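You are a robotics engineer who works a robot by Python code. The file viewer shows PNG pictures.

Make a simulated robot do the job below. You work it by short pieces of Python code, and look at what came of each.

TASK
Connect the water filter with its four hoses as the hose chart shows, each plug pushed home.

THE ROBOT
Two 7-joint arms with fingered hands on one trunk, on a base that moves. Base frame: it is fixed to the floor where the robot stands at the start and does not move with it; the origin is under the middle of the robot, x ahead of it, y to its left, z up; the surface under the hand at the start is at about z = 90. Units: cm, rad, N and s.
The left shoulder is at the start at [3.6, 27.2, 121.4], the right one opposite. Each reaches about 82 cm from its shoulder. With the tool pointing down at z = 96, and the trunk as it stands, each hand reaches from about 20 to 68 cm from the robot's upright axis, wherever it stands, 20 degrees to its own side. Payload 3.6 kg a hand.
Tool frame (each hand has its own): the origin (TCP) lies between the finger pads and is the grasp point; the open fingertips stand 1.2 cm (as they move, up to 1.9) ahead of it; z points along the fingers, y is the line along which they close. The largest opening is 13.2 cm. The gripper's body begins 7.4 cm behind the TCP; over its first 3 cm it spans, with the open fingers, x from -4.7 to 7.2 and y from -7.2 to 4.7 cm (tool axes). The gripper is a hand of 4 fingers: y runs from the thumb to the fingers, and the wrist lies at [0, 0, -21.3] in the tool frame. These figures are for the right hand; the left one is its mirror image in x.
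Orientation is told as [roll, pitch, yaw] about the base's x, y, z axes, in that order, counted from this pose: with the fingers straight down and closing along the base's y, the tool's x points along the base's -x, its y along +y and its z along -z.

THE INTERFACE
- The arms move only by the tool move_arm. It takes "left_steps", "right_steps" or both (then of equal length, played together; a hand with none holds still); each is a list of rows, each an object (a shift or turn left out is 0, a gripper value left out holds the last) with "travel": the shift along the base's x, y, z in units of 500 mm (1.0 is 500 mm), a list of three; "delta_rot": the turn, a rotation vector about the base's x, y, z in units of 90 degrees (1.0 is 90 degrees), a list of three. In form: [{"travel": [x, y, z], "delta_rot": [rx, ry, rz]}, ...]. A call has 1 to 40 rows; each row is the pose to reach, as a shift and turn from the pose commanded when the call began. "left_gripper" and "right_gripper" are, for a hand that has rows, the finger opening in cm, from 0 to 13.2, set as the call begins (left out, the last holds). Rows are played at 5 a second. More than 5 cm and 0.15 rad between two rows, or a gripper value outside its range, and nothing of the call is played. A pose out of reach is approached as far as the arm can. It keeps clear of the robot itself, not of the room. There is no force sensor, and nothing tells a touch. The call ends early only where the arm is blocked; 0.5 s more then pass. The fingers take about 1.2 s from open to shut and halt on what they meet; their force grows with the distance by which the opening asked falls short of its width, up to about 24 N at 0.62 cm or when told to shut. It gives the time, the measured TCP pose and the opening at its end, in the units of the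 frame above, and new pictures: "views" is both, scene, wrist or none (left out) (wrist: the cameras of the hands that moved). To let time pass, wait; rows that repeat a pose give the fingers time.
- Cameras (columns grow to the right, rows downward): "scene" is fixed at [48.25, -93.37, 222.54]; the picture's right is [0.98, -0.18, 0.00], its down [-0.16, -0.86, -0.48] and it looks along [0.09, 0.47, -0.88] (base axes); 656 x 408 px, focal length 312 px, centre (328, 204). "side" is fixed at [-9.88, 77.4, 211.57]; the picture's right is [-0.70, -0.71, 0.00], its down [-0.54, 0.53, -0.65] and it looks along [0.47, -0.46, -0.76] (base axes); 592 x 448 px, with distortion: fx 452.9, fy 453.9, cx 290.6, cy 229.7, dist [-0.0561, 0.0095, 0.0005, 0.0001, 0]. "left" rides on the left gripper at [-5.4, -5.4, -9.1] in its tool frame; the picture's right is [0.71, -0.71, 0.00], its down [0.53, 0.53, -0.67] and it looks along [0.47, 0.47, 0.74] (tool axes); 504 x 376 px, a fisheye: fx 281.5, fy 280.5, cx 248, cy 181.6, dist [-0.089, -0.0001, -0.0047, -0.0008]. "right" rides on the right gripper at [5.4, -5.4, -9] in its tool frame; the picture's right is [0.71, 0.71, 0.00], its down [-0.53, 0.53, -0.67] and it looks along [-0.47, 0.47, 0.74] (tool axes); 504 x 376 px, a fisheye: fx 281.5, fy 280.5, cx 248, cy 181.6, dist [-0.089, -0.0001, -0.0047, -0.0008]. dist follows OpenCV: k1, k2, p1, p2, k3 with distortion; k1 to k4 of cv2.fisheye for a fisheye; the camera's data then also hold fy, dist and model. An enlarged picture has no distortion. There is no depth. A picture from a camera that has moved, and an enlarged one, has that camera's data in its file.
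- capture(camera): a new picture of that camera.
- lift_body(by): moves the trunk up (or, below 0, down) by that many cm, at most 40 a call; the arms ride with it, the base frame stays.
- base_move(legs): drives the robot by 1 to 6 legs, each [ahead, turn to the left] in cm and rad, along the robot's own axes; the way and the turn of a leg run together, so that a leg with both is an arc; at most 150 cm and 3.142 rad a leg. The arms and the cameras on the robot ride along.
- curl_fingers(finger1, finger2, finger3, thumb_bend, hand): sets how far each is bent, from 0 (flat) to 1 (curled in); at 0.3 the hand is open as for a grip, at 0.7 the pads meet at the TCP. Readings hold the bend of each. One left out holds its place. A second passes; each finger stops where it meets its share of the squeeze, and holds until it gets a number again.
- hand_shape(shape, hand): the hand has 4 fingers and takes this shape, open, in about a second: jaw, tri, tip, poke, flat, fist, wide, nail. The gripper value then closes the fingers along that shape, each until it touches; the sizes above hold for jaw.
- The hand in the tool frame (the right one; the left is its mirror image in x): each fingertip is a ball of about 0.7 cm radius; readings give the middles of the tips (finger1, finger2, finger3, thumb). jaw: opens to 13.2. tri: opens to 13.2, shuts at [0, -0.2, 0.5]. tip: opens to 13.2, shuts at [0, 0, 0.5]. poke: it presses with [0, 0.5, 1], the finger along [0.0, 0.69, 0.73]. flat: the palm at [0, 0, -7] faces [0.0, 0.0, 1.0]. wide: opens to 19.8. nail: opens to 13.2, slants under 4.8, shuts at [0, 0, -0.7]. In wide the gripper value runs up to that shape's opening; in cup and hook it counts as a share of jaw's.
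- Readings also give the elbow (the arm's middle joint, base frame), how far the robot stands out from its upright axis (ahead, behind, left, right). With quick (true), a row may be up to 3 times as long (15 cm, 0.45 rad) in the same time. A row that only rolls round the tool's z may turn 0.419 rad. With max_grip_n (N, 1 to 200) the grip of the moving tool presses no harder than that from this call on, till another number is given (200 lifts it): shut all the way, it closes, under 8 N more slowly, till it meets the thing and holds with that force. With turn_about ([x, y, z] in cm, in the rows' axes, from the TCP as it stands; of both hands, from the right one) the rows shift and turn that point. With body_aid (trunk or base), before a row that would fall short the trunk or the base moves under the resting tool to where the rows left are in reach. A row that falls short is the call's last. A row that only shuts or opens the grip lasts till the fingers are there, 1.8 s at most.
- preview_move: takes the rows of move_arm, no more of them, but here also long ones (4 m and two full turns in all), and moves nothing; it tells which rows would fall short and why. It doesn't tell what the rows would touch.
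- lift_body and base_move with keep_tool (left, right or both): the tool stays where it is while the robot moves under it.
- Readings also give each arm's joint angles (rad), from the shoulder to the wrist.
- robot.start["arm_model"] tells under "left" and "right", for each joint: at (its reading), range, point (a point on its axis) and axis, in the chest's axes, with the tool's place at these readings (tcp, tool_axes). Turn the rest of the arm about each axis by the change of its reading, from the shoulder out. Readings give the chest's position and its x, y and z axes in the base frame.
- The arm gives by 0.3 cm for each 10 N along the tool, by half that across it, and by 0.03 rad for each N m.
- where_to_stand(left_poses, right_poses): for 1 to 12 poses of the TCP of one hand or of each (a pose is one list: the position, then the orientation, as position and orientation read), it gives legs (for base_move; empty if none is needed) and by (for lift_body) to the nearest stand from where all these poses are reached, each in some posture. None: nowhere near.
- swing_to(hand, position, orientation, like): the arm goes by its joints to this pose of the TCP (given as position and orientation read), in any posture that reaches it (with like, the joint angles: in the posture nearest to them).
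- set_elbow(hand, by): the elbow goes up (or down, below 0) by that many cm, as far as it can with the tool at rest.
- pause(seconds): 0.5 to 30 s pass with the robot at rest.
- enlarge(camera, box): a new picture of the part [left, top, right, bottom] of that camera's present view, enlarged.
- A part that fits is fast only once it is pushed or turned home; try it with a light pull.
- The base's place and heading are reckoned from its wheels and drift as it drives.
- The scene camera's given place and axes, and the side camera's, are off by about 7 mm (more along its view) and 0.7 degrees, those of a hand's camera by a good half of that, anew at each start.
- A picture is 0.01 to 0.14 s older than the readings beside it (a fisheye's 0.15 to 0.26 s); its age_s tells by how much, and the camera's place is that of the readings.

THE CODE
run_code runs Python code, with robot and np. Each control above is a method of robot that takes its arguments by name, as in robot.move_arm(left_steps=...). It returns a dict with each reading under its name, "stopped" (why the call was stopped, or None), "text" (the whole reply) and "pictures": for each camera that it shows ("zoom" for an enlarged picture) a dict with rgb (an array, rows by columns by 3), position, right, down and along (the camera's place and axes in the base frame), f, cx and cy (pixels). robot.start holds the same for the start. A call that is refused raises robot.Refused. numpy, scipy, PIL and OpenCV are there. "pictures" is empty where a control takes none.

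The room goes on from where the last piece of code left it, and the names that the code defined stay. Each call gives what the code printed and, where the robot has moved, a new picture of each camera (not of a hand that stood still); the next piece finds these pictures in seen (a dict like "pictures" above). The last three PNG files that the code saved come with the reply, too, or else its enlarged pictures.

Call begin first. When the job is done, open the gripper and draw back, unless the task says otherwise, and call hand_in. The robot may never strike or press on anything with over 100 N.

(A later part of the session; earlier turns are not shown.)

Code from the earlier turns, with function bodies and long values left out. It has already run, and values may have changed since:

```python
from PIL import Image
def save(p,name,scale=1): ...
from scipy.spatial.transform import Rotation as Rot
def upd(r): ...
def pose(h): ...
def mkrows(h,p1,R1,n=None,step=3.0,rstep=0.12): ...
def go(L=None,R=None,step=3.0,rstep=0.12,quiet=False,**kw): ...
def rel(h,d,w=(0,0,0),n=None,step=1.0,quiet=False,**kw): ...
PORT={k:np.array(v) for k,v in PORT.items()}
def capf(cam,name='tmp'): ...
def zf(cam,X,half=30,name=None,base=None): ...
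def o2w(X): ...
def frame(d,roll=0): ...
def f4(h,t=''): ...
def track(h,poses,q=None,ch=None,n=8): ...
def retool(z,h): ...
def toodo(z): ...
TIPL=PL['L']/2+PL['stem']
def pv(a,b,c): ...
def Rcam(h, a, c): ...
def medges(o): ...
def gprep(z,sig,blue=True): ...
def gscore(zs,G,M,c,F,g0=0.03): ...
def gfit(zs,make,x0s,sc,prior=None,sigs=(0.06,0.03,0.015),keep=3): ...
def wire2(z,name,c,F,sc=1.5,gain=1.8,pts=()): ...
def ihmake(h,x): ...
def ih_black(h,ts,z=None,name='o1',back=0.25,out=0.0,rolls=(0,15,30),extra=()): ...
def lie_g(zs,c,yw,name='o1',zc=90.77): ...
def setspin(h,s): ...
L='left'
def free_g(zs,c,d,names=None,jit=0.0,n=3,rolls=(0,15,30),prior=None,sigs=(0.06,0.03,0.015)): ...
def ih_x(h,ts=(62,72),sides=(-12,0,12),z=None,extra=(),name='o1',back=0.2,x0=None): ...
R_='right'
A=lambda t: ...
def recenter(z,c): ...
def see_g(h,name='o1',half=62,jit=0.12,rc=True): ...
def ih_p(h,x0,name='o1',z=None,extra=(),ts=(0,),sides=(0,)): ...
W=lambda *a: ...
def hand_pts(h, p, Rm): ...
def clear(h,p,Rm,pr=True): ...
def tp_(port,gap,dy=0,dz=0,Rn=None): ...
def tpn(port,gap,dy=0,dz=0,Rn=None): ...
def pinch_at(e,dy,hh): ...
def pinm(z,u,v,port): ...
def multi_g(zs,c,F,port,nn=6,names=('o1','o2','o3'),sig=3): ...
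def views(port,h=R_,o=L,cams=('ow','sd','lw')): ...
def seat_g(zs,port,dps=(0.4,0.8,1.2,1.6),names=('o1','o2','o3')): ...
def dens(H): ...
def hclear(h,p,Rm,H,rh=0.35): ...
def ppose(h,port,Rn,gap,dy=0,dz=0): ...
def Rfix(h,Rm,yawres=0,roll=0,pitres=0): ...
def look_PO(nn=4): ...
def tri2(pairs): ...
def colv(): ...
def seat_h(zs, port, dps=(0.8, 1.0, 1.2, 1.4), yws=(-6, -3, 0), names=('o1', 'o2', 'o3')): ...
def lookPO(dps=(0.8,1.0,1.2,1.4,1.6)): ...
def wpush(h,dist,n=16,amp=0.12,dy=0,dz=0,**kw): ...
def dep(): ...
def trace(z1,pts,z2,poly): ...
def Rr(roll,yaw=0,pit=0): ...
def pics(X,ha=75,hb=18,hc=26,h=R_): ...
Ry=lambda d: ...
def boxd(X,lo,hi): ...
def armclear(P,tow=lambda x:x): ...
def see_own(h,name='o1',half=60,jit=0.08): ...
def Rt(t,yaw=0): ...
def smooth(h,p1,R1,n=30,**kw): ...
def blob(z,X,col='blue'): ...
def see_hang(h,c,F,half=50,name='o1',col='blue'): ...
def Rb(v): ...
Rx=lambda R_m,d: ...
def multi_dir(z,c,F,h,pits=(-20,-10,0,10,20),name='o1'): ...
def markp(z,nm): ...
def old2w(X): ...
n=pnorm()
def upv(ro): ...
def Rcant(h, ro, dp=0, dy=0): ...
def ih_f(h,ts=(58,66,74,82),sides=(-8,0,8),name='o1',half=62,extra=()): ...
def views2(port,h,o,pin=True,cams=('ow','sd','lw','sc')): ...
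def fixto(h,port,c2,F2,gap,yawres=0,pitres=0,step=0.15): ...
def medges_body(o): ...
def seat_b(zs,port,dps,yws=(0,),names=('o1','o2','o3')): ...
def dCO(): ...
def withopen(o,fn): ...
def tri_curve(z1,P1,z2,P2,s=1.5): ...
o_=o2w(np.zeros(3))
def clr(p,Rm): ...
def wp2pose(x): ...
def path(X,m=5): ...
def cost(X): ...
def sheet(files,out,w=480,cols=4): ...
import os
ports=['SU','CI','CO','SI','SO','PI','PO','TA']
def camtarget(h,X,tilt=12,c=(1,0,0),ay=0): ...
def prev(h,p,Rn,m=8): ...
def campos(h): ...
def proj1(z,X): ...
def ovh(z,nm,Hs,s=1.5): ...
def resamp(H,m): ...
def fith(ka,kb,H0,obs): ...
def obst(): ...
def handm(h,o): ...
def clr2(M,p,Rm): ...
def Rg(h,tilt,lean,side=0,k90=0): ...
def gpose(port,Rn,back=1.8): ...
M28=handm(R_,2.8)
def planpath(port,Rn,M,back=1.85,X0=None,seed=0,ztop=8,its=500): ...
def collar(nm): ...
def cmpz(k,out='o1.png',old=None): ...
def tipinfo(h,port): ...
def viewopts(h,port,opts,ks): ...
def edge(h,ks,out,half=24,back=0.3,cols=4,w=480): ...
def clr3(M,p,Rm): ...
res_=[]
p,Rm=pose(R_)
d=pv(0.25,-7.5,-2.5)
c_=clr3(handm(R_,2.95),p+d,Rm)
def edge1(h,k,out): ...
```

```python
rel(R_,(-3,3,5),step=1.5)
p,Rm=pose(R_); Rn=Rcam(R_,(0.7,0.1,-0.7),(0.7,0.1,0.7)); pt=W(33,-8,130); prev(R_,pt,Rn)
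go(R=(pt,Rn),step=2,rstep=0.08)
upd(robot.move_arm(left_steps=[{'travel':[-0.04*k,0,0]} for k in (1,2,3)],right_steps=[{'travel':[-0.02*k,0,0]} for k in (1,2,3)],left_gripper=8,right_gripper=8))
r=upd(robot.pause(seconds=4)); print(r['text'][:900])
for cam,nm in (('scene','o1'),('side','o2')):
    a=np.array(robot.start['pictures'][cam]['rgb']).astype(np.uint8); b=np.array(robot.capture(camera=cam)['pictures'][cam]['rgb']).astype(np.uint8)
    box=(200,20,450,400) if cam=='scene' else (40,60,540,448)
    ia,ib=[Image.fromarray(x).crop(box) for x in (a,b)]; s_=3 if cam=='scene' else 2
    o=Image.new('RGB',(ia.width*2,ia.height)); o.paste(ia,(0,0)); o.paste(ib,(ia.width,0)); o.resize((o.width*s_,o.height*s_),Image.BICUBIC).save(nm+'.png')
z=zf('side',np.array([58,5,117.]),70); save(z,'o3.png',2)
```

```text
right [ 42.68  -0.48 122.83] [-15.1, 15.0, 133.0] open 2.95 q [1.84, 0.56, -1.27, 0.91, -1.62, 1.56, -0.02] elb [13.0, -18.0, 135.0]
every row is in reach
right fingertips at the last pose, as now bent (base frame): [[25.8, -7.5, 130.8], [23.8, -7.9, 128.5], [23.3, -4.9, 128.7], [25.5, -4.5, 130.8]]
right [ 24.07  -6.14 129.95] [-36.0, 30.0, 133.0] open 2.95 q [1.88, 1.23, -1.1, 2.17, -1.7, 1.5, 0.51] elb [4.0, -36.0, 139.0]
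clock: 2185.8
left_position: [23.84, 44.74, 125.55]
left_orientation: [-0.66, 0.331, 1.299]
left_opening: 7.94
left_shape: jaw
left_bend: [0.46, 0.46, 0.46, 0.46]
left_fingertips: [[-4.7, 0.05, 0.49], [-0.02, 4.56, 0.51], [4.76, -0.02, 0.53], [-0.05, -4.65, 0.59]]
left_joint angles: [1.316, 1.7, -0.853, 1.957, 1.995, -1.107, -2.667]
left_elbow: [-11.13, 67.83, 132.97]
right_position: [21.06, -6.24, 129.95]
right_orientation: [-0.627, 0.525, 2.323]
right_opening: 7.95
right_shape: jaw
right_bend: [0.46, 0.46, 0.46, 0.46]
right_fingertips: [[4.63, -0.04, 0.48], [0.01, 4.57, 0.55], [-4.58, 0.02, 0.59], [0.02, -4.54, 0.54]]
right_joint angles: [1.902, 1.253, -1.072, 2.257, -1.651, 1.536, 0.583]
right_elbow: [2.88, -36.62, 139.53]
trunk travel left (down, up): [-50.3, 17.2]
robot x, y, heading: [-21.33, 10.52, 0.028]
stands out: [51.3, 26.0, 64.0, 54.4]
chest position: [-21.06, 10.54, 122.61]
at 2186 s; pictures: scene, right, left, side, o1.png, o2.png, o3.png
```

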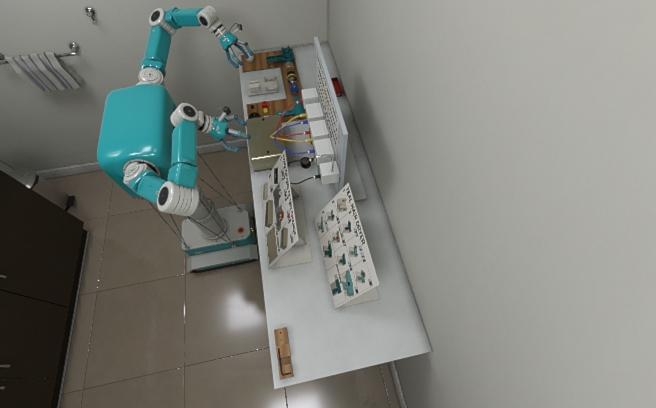

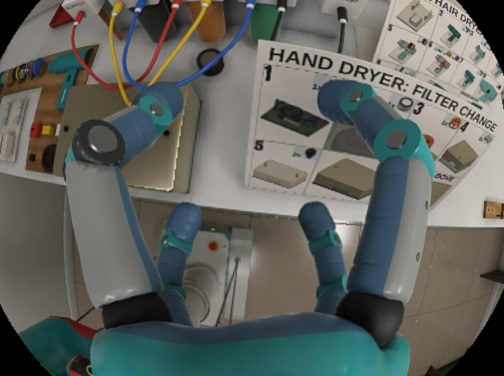

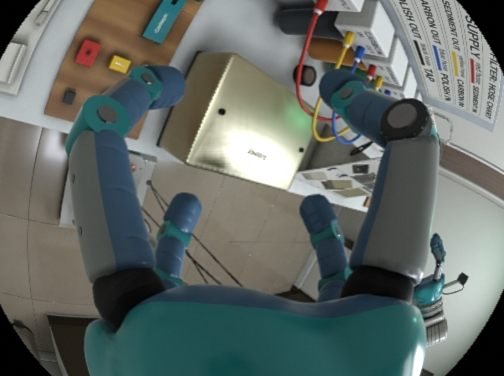

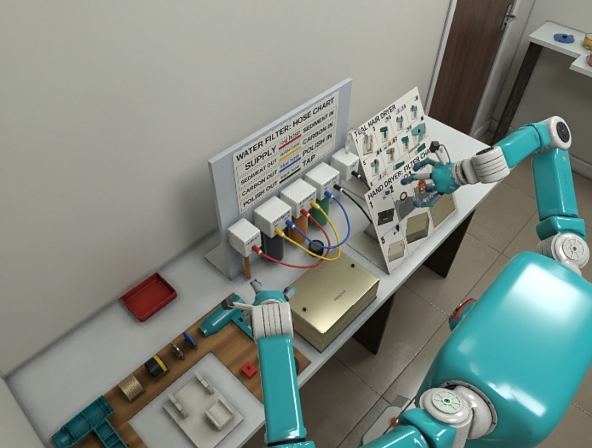

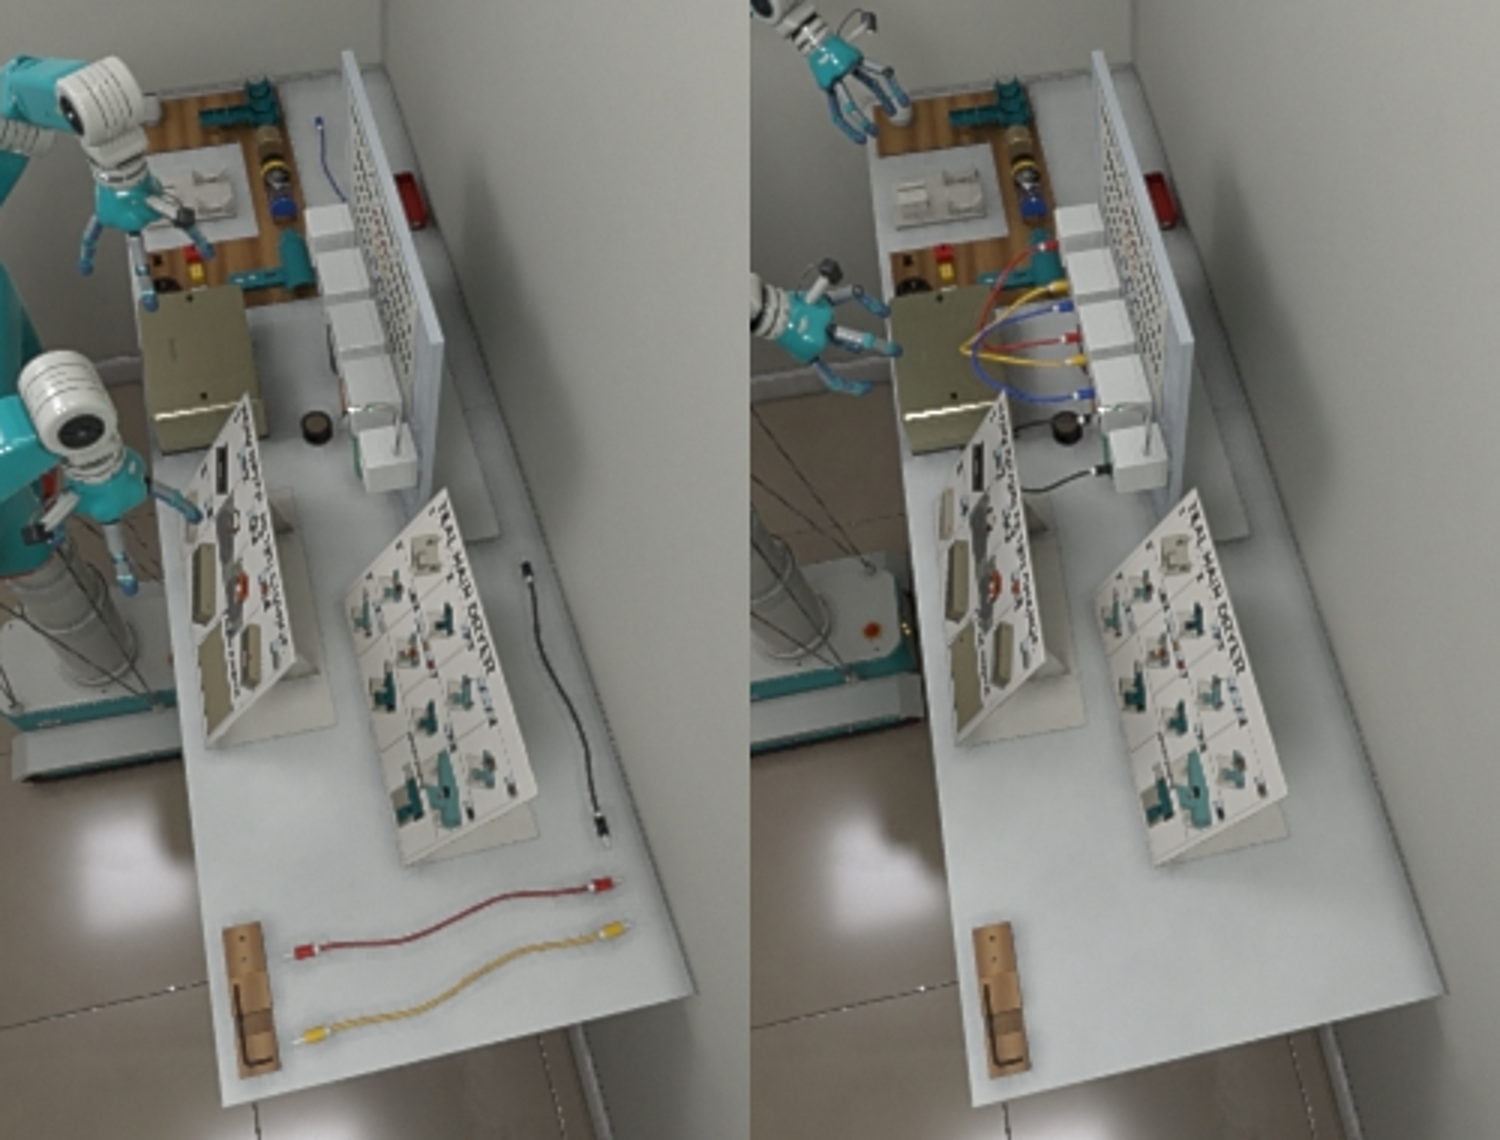

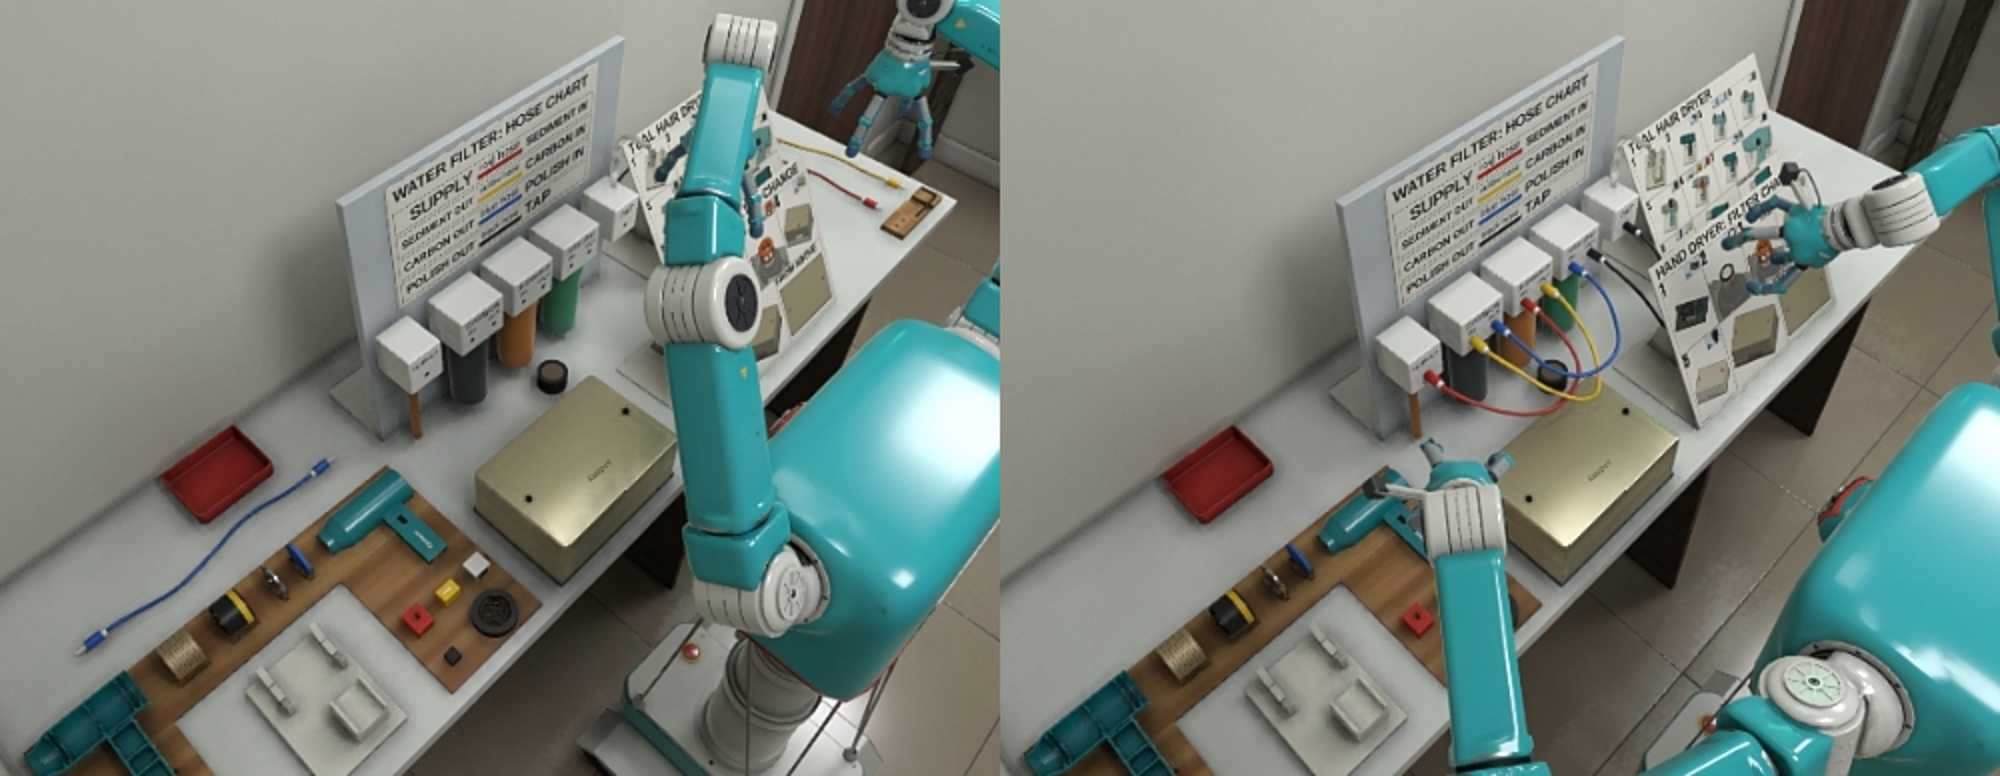

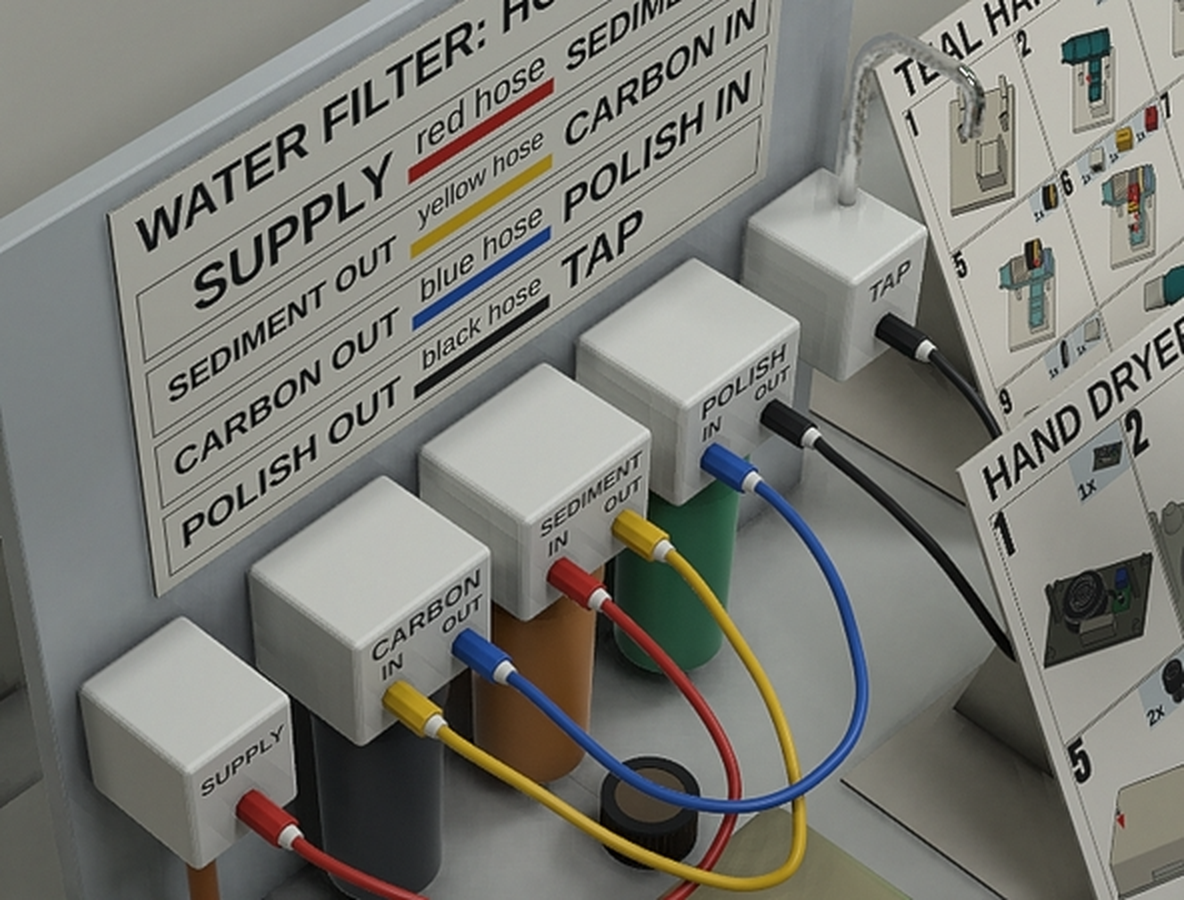

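```python
upd(robot.pause(seconds=10))
for k in ports:
    X=PORT[k]-1.3*n
    zs=[toodo(zf('side',o2w(X),8))]
    seat_b(zs,k,(1.0,1.3,1.62),names=('a_'+k,))
sheet(['a_%s.png'%k for k in ports],'o1.png')
for k in ports: os.remove('a_%s.png'%k)
```

```text
SU depth 1.67 dy -0.00 dz 0.01 pitch -3.7 yaw 2.3 roll 9 score 63
CI depth 1.55 dy -0.01 dz -0.00 pitch -0.8 yaw -1.4 roll 39 score 54
CO depth 1.68 dy 0.01 dz -0.00 pitch -2.0 yaw 2.0 roll 9 score 57
SI depth 1.69 dy 0.01 dz -0.01 pitch -2.8 yaw 1.2 roll 14 score 63
SO depth 1.71 dy -0.00 dz 0.01 pitch -3.1 yaw 1.5 roll 37 score 57
PI depth 1.68 dy 0.00 dz -0.01 pitch -1.7 yaw 2.9 roll 2 score 62
PO depth 1.62 dy 0.01 dz -0.01 pitch -1.8 yaw 1.2 roll 9 score 75
TA depth 1.65 dy 0.01 dz -0.01 pitch -2.0 yaw 0.8 roll 51 score 71
at 2196 s; pictures: scene, side, o1.png
```

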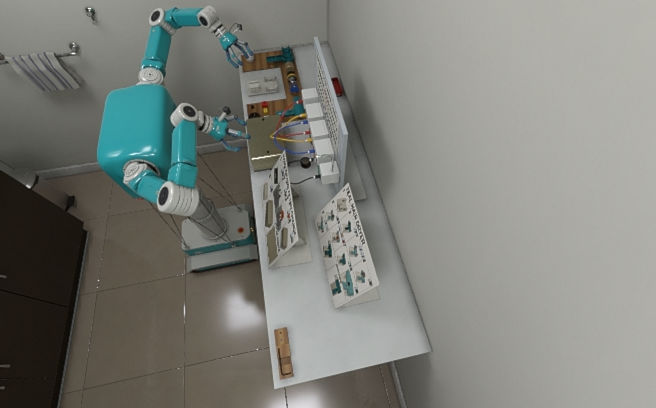

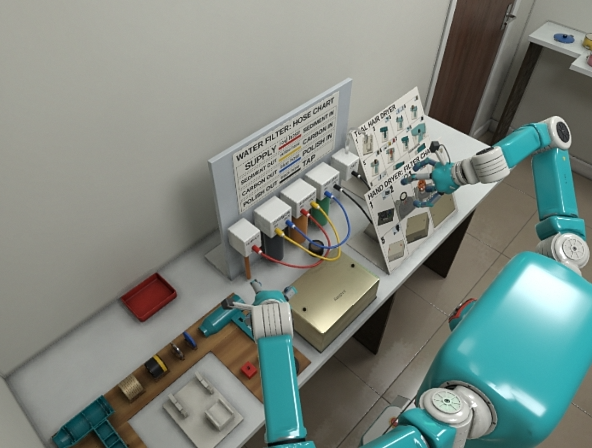

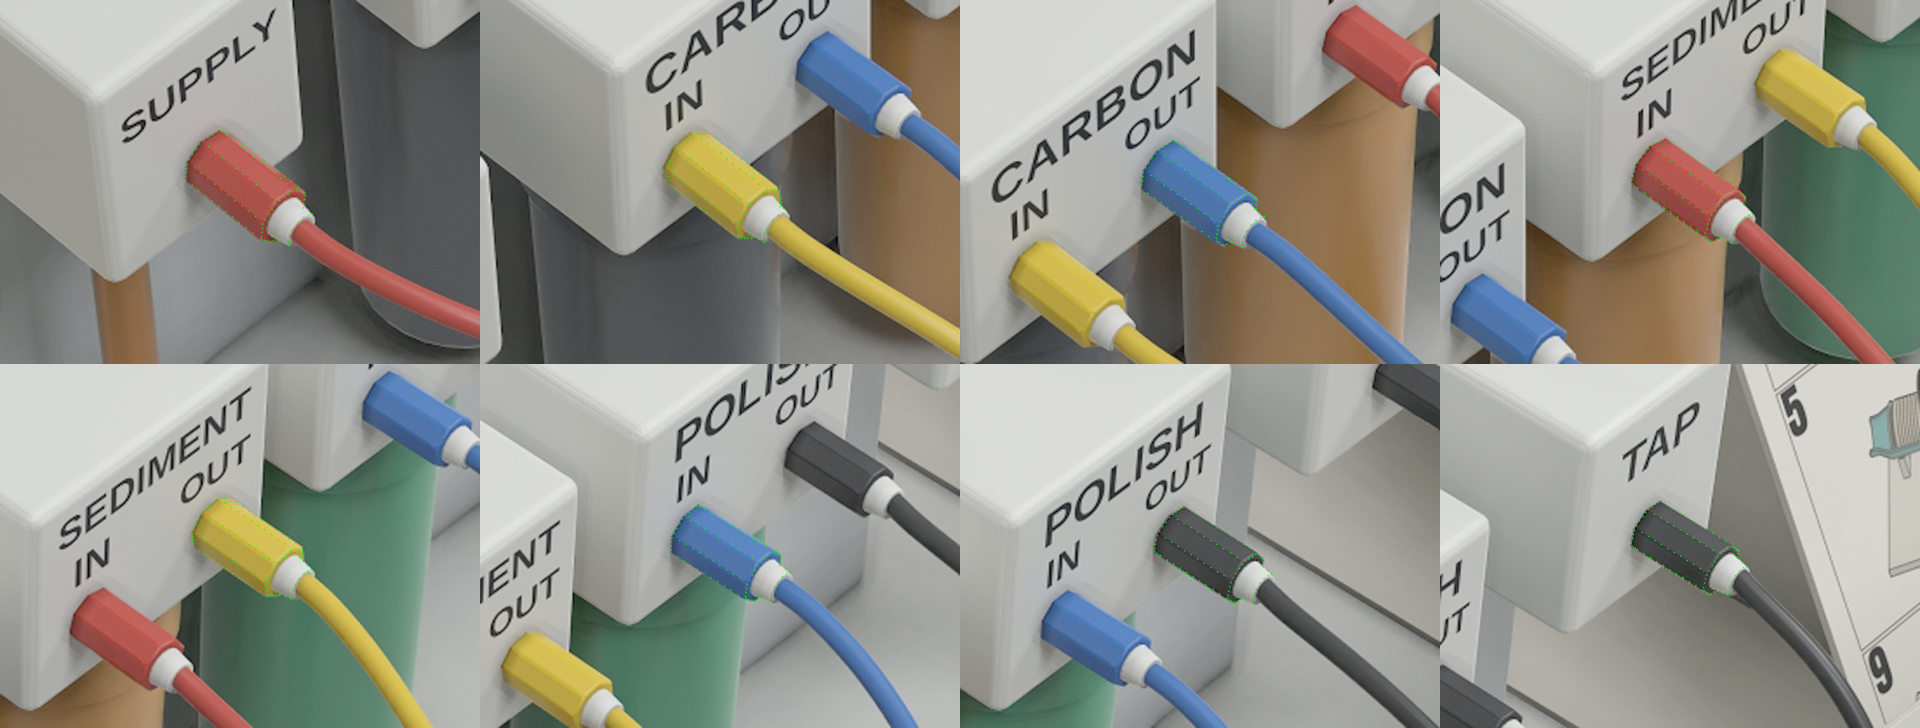

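```python
import io,contextlib
for h in (L,R_):
  M=handm(h,2.9)
  for tilt,lean in ((68,-45),(68,-35),(66,12),(64,-40)):
    for k90 in ((0,1,-1,2) if h==L else (0,)):
        Rn=Rg(h,tilt,lean,0,k90); p=gpose('CI',Rn,1.8); c_=clr3(M,p,Rn)
        if min(c_[0],c_[2])<0.5 or c_[1]<0.1: continue
        p0_,R0_=pose(h); rows=mkrows(h,p+np.array([-3,2,10]),Rn,8)+mkrows(h,p,Rn,1)
        t=robot.preview_move(**{h+'_steps':rows})['text'].split('\n')[0][:150]
        print(h,tilt,lean,k90,c_[[0,1,2,4]].round(2),'turn %.0f'%np.degrees(Rot.from_matrix(Rn@R0_.T).magnitude()),t)
```

```text
left 68 -45 0 [1.61 0.41 0.89 0.33] turn 41 every row is in reach
left 68 -45 1 [1.61 0.41 0.89 0.33] turn 109 every row is in reach
left 68 -45 -1 [1.08 0.41 0.89 0.33] turn 84 every row is in reach
left 68 -35 0 [1.94 0.41 0.55 0.33] turn 43 every row is in reach
left 68 -35 1 [1.94 0.41 0.55 0.33] turn 116 every row is in reach
left 68 -35 -1 [1.56 0.41 0.55 0.33] turn 77 every row is in reach
left 66 12 0 [3.44 0.37 0.81 0.28] turn 72 every row is in reach
left 66 12 1 [2.41 0.37 0.81 0.28] turn 152 left hand would fall short: row 3, 4, 5, 6, 7, 8, 9 (row 3: joint 7 at its end (1 is at the shoulder); short by 1.5 cm and 0.122 rad; another posture 
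left 66 12 -1 [3.44 0.37 0.81 0.28] turn 53 every row is in reach
left 64 -40 0 [1.99 0.38 0.93 0.23] turn 38 every row is in reach
left 64 -40 1 [1.99 0.38 0.93 0.23] turn 112 every row is in reach
left 64 -40 -1 [1.53 0.38 0.93 0.23] turn 78 every row is in reach
left 64 -40 2 [1.2  0.38 0.93 0.23] turn 163 every row is in reach
right 68 -45 0 [1.61 0.41 0.89 0.33] turn 50 right hand would fall short: row 7, 8, 9 (row 7: the arm would meet the robot's body; short by 0.5 cm and 0.017 rad; no clear posture reaches the last
right 68 -35 0 [1.94 0.41 0.55 0.33] turn 41 right hand would fall short: row 8, 9 (row 8: the arm would meet the robot's body; short by 4.0 cm and 0.07 rad; no clear posture reaches the last pos
right 66 12 0 [3.44 0.37 0.81 0.28] turn 25 every row is in reach
right 64 -40 0 [1.99 0.38 0.93 0.23] turn 44 right hand would fall short: row 7, 8, 9 (row 7: the arm would meet the robot's body; short by 0.7 cm and 0.017 rad; no clear posture reaches the last
at 2196 s; pictures: scene, side
```

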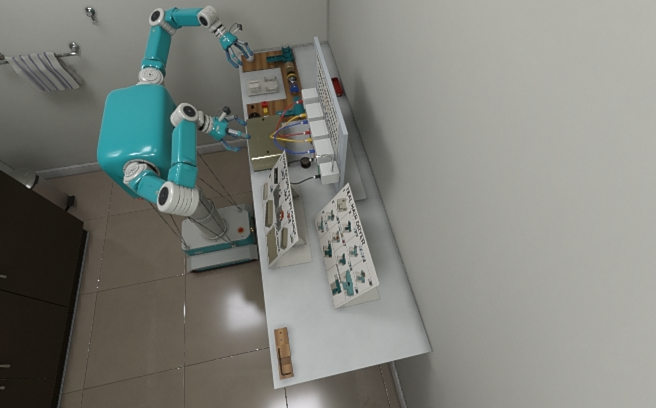

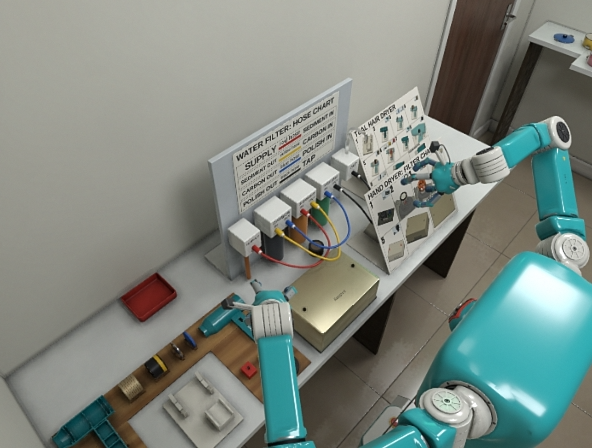

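```python
RC=Rg(L,67,-45); ul=np.array([0.39,0.65,0.65])
pgC,XC_=planpath('CI',RC,handm(L,3.0),back=1.8,X0=np.array([[-1.3,0,0]+0.5*ul,[-2.8,0,0]+2*ul,[-3.5,0,0]+4.5*ul,[-3,4,8]]))
WC=[(pgC+pv(*x),RC) for x in XC_[::-1]]+[(pgC,RC)]
_=track(L,[(WC[0][0]+np.array([-3,3,6]),RC)]+WC)
go(L=(WC[0][0]+np.array([-3,3,6]),RC),step=2,left_gripper=3.0)
go(L=WC[0],step=1.2); f4(L)
za,zb,zc=pics((54,18,110),70,20,24,h=L)
```

```text
[ 1.64  0.37  1.02 21.88  0.76]
[[-2.4  0.3  0.3]
 [-3.1  1.8  1.7]
 [-2.7  3.1  3.8]
 [-2.9  3.5  8. ]]
left [ 41.2  26.3 124.1] [ 1.39  0.96 -1.07  1.87  0.52 -0.98 -1.89] err 0.0 margin 0.43 elbow [  7.  57. 126.] wrist [ 21.  32. 130.]
left [ 44.2  23.3 118.1] [ 1.34  0.82 -1.16  1.72  0.35 -0.91 -1.81] err 0.0 margin 0.64 elbow [  9.  53. 123.] wrist [ 24.  29. 124.]
left [ 44.3  22.9 113.9] [ 1.28  0.78 -1.2   1.7   0.24 -0.89 -1.74] err 0.0 margin 0.77 elbow [ 10.  53. 121.] wrist [ 25.  28. 120.]
left [ 43.9  21.6 111.8] [ 1.26  0.74 -1.22  1.69  0.17 -0.9  -1.7 ] err 0.0 margin 0.80 elbow [ 10.  52. 119.] wrist [ 24.  27. 118.]
left [ 44.7  20.1 110.3] [ 1.26  0.68 -1.24  1.62  0.14 -0.89 -1.68] err 0.0 margin 0.81 elbow [ 10.  50. 119.] wrist [ 25.  25. 116.]
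left [ 47.1  19.9 110.1] [ 1.29  0.64 -1.26  1.49  0.15 -0.81 -1.68] err 0.0 margin 0.89 elbow [ 11.  49. 119.] wrist [ 27.  25. 116.]
left [ 41.03  26.42 124.22] [-73.7, 2.3, 75.4] open 2.99 q [1.38, 0.97, -1.06, 1.88, 0.53, -0.98, -1.91] elb [7.0, 57.0, 126.0]
left [ 44.13  23.27 117.92] [-74.3, 2.3, 75.4] open 2.99 q [1.31, 0.8, -1.11, 1.72, 0.34, -0.92, -1.85] elb [9.0, 53.0, 122.0]
 open 2.99 [0.61, 0.61, 0.61, 0.61] [[-2.12, -0.05, 0.47], [-0.02, 2.22, 0.47], [2.11, 0.03, 0.42], [0.0, -2.22, 0.5]]
at 2201 s; pictures: scene, left, side, o1.png, o2.png, o3.png
```

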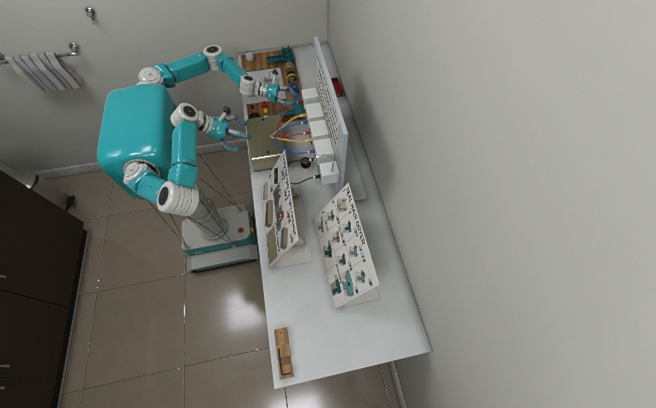

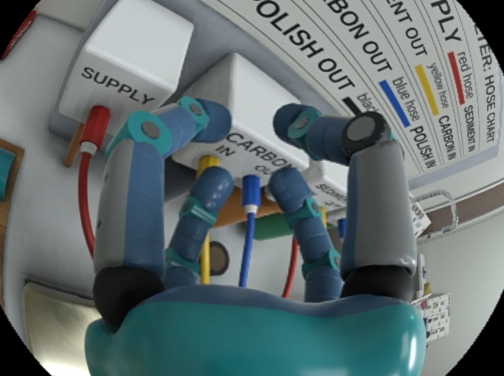

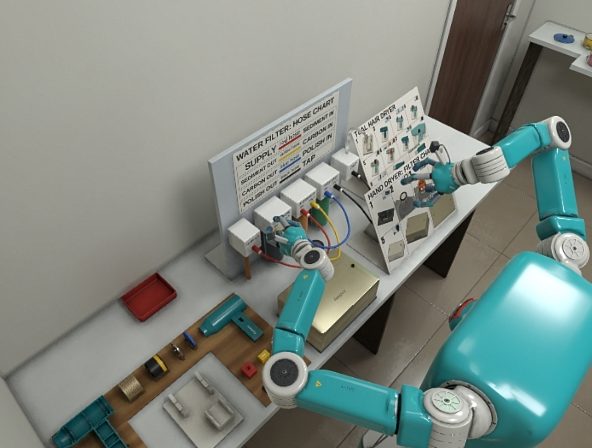

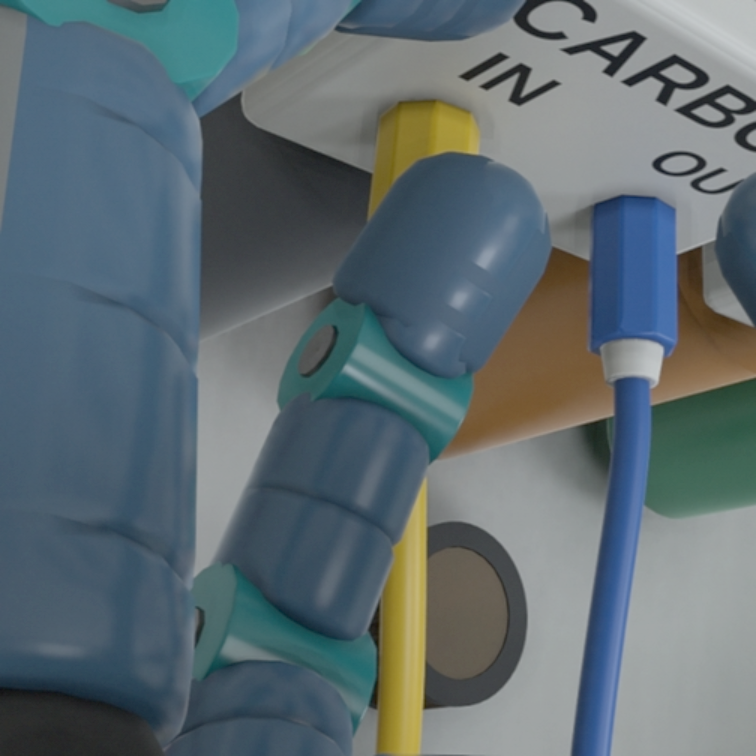

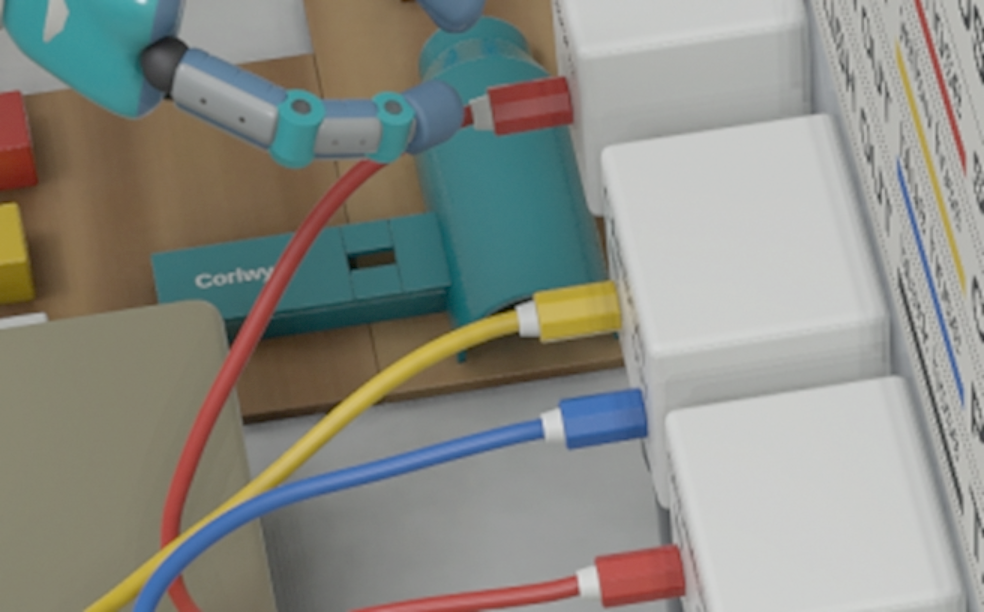

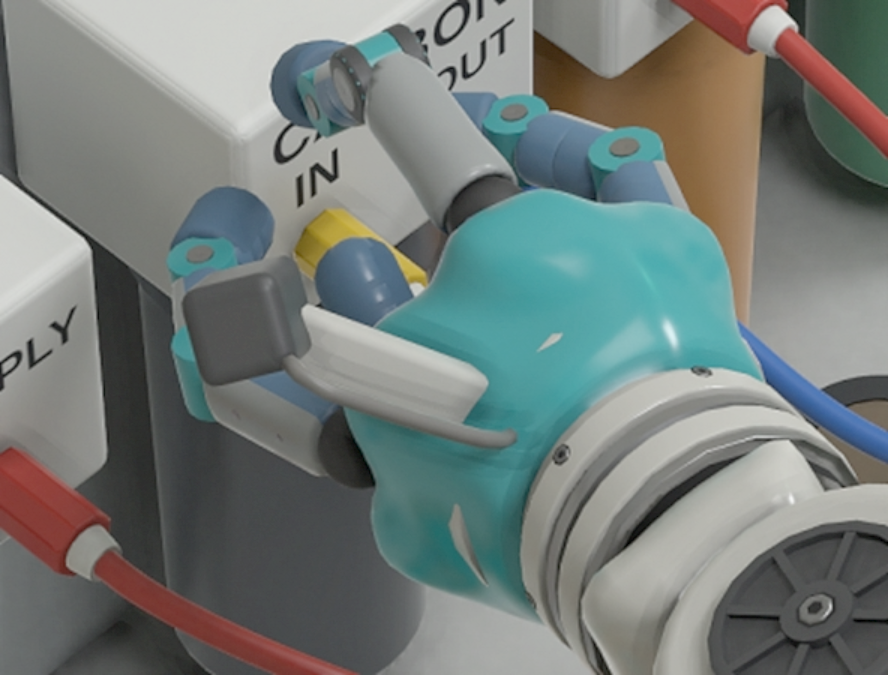

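```python
for w in WC[1:3]: go(L=w,step=0.6)
z=retool(zf(L,PORT['CI']-2.5*n,75),L)
c=PORT['CI']+(1.6-TIPL)*n; wire2(z,'o1',c,frame(n),pts=[PORT['CI']])
z2=toodo(zf('scene',o2w(PORT['CI']-5*n),16)); save(z2,'o2.png',1.5)
```

```text
left [ 44.38  22.82 113.76] [-73.9, 2.3, 75.8] open 2.99 q [1.24, 0.76, -1.13, 1.7, 0.24, -0.91, -1.81] elb [9.0, 53.0, 119.0]
left [ 43.89  21.73 112.21] [-73.9, 2.3, 75.8] open 2.99 q [1.22, 0.72, -1.14, 1.7, 0.18, -0.92, -1.78] elb [10.0, 52.0, 118.0]
at 2204 s; pictures: scene, left, side, o1.png, o2.png
```

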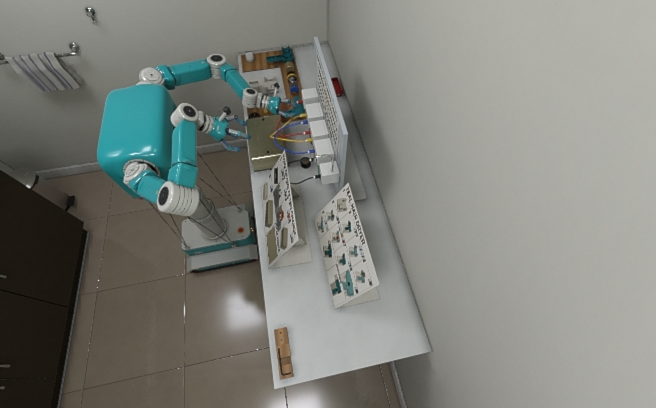

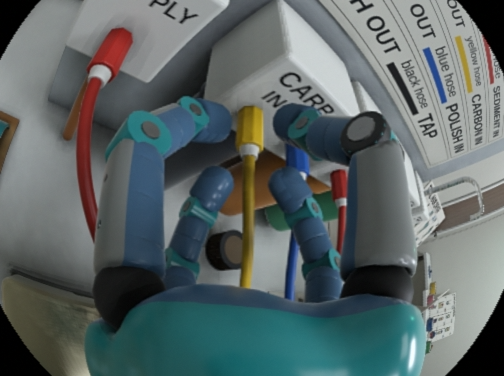

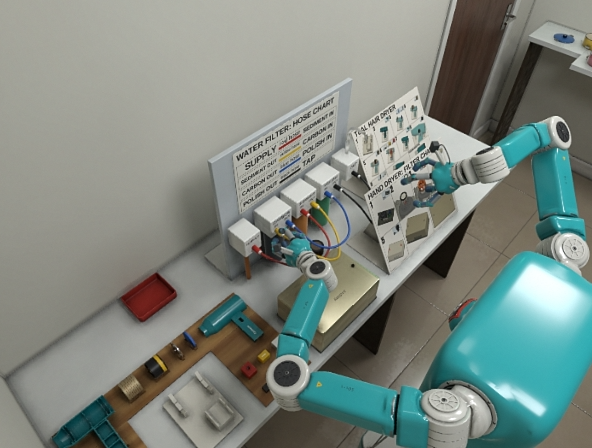

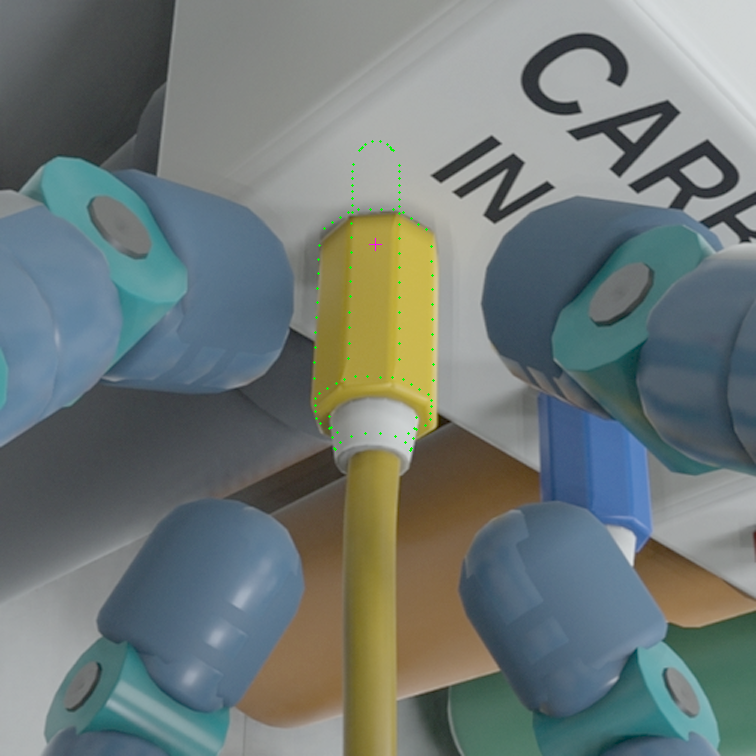

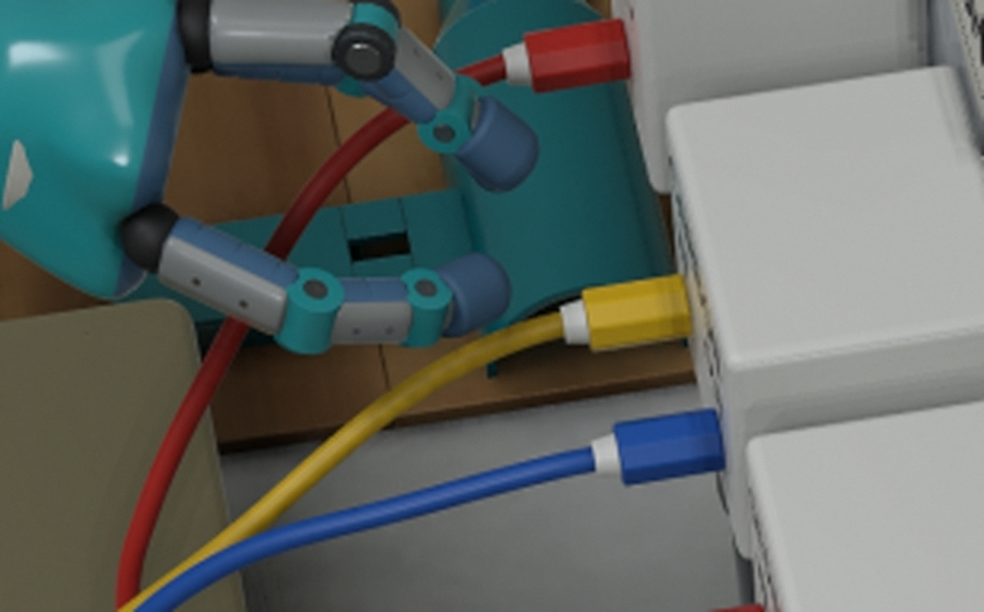

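```python
go(L=WC[3],step=0.5); go(L=(pgC+pv(-0.15,0,0),RC),step=0.4)
z=retool(zf(L,PORT['CI']-2*n,75),L); wire2(z,'o1',c,frame(n),pts=[PORT['CI']])
z2=toodo(zf('scene',o2w(PORT['CI']-4*n),14)); save(z2,'o2.png',1.5)
u,s=tipinfo(L,'CI')
```

```text
left [ 44.7   20.07 110.14] [-73.7, 2.3, 75.3] open 2.99 q [1.2, 0.65, -1.16, 1.62, 0.14, -0.89, -1.77] elb [10.0, 51.0, 117.0]
left [ 46.95  19.79 110.15] [-74.1, 1.9, 75.2] open 2.99 q [1.23, 0.61, -1.16, 1.5, 0.14, -0.82, -1.78] elb [11.0, 49.0, 117.0]
from face 1.33  up 1.40  side 1.37
from face 2.54  up -1.44  side 1.49
from face 2.59  up -1.38  side -1.57
from face 1.31  up 1.43  side -1.67
at 2207 s; pictures: scene, left, side, o1.png, o2.png
```

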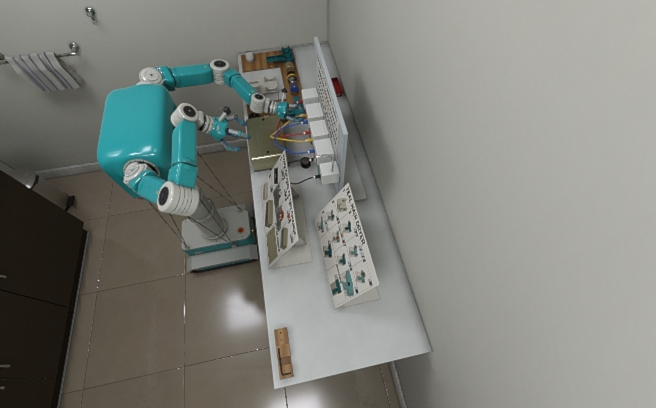

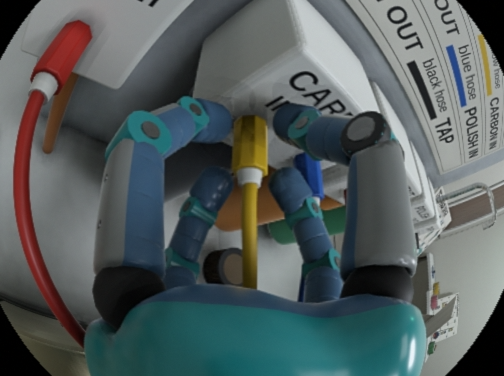

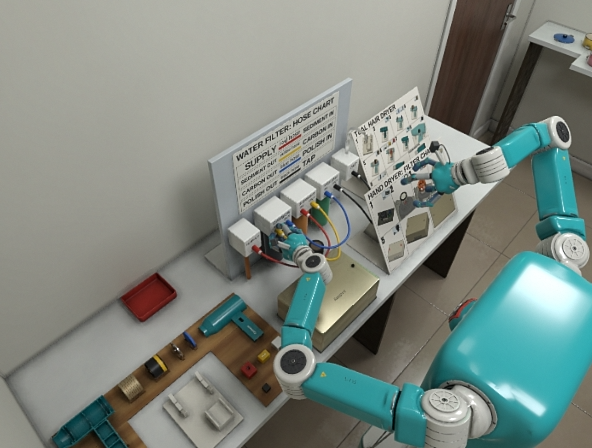

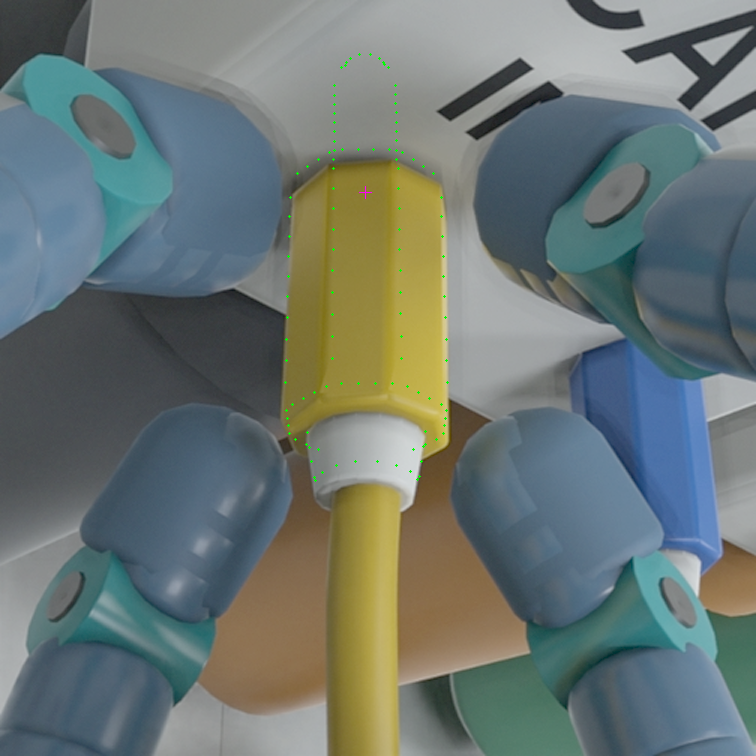

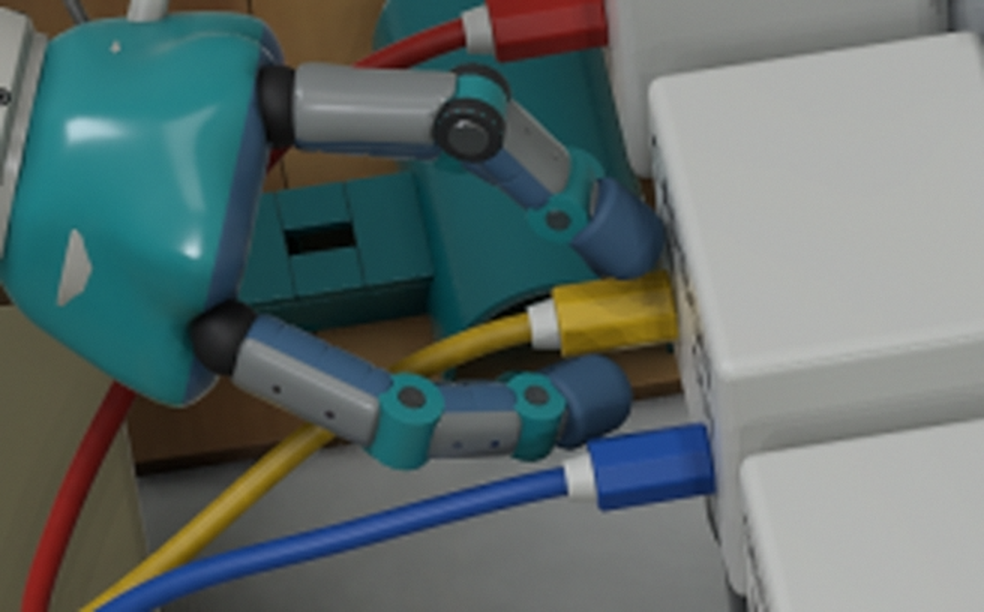

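```python
rel(L,(0,0,0),n=4,left_gripper=0.6,quiet=True); f4(L)
rel(L,-0.05*u,-s*np.radians(3),n=3,quiet=True)
wpush(L,1.2,n=18,amp=0.12)
cmpz('CI'); _=tipinfo(L,'CI')
z=retool(zf(L,PORT['CI']-2*n,75),L); save(z,'o3.png',1.5)
```

```text
open 1.91 [0.68, 0.68, 0.68, 0.65] [[-1.17, -0.04, 0.31], [0.01, 1.25, 0.31], [1.22, -0.02, 0.35], [0.0, -1.12, 0.37]]
stopped None cmd 1.2 moved [ 0.05 -0.08  0.05]
 open 2.04 [0.69, 0.68, 0.69, 0.65] [[-1.17, -0.04, 0.31], [0.01, 1.25, 0.31], [1.32, 0.03, 0.28], [0.01, -1.2, 0.17]]
px per cm 198.21642271509694
from face 1.47  up 0.85  side 0.71
from face 2.06  up -0.79  side 0.79
from face 2.12  up -0.84  side -1.00
from face 1.62  up 0.89  side -0.94
at 2214 s; pictures: scene, right, left, side, o1.png, o3.png
```

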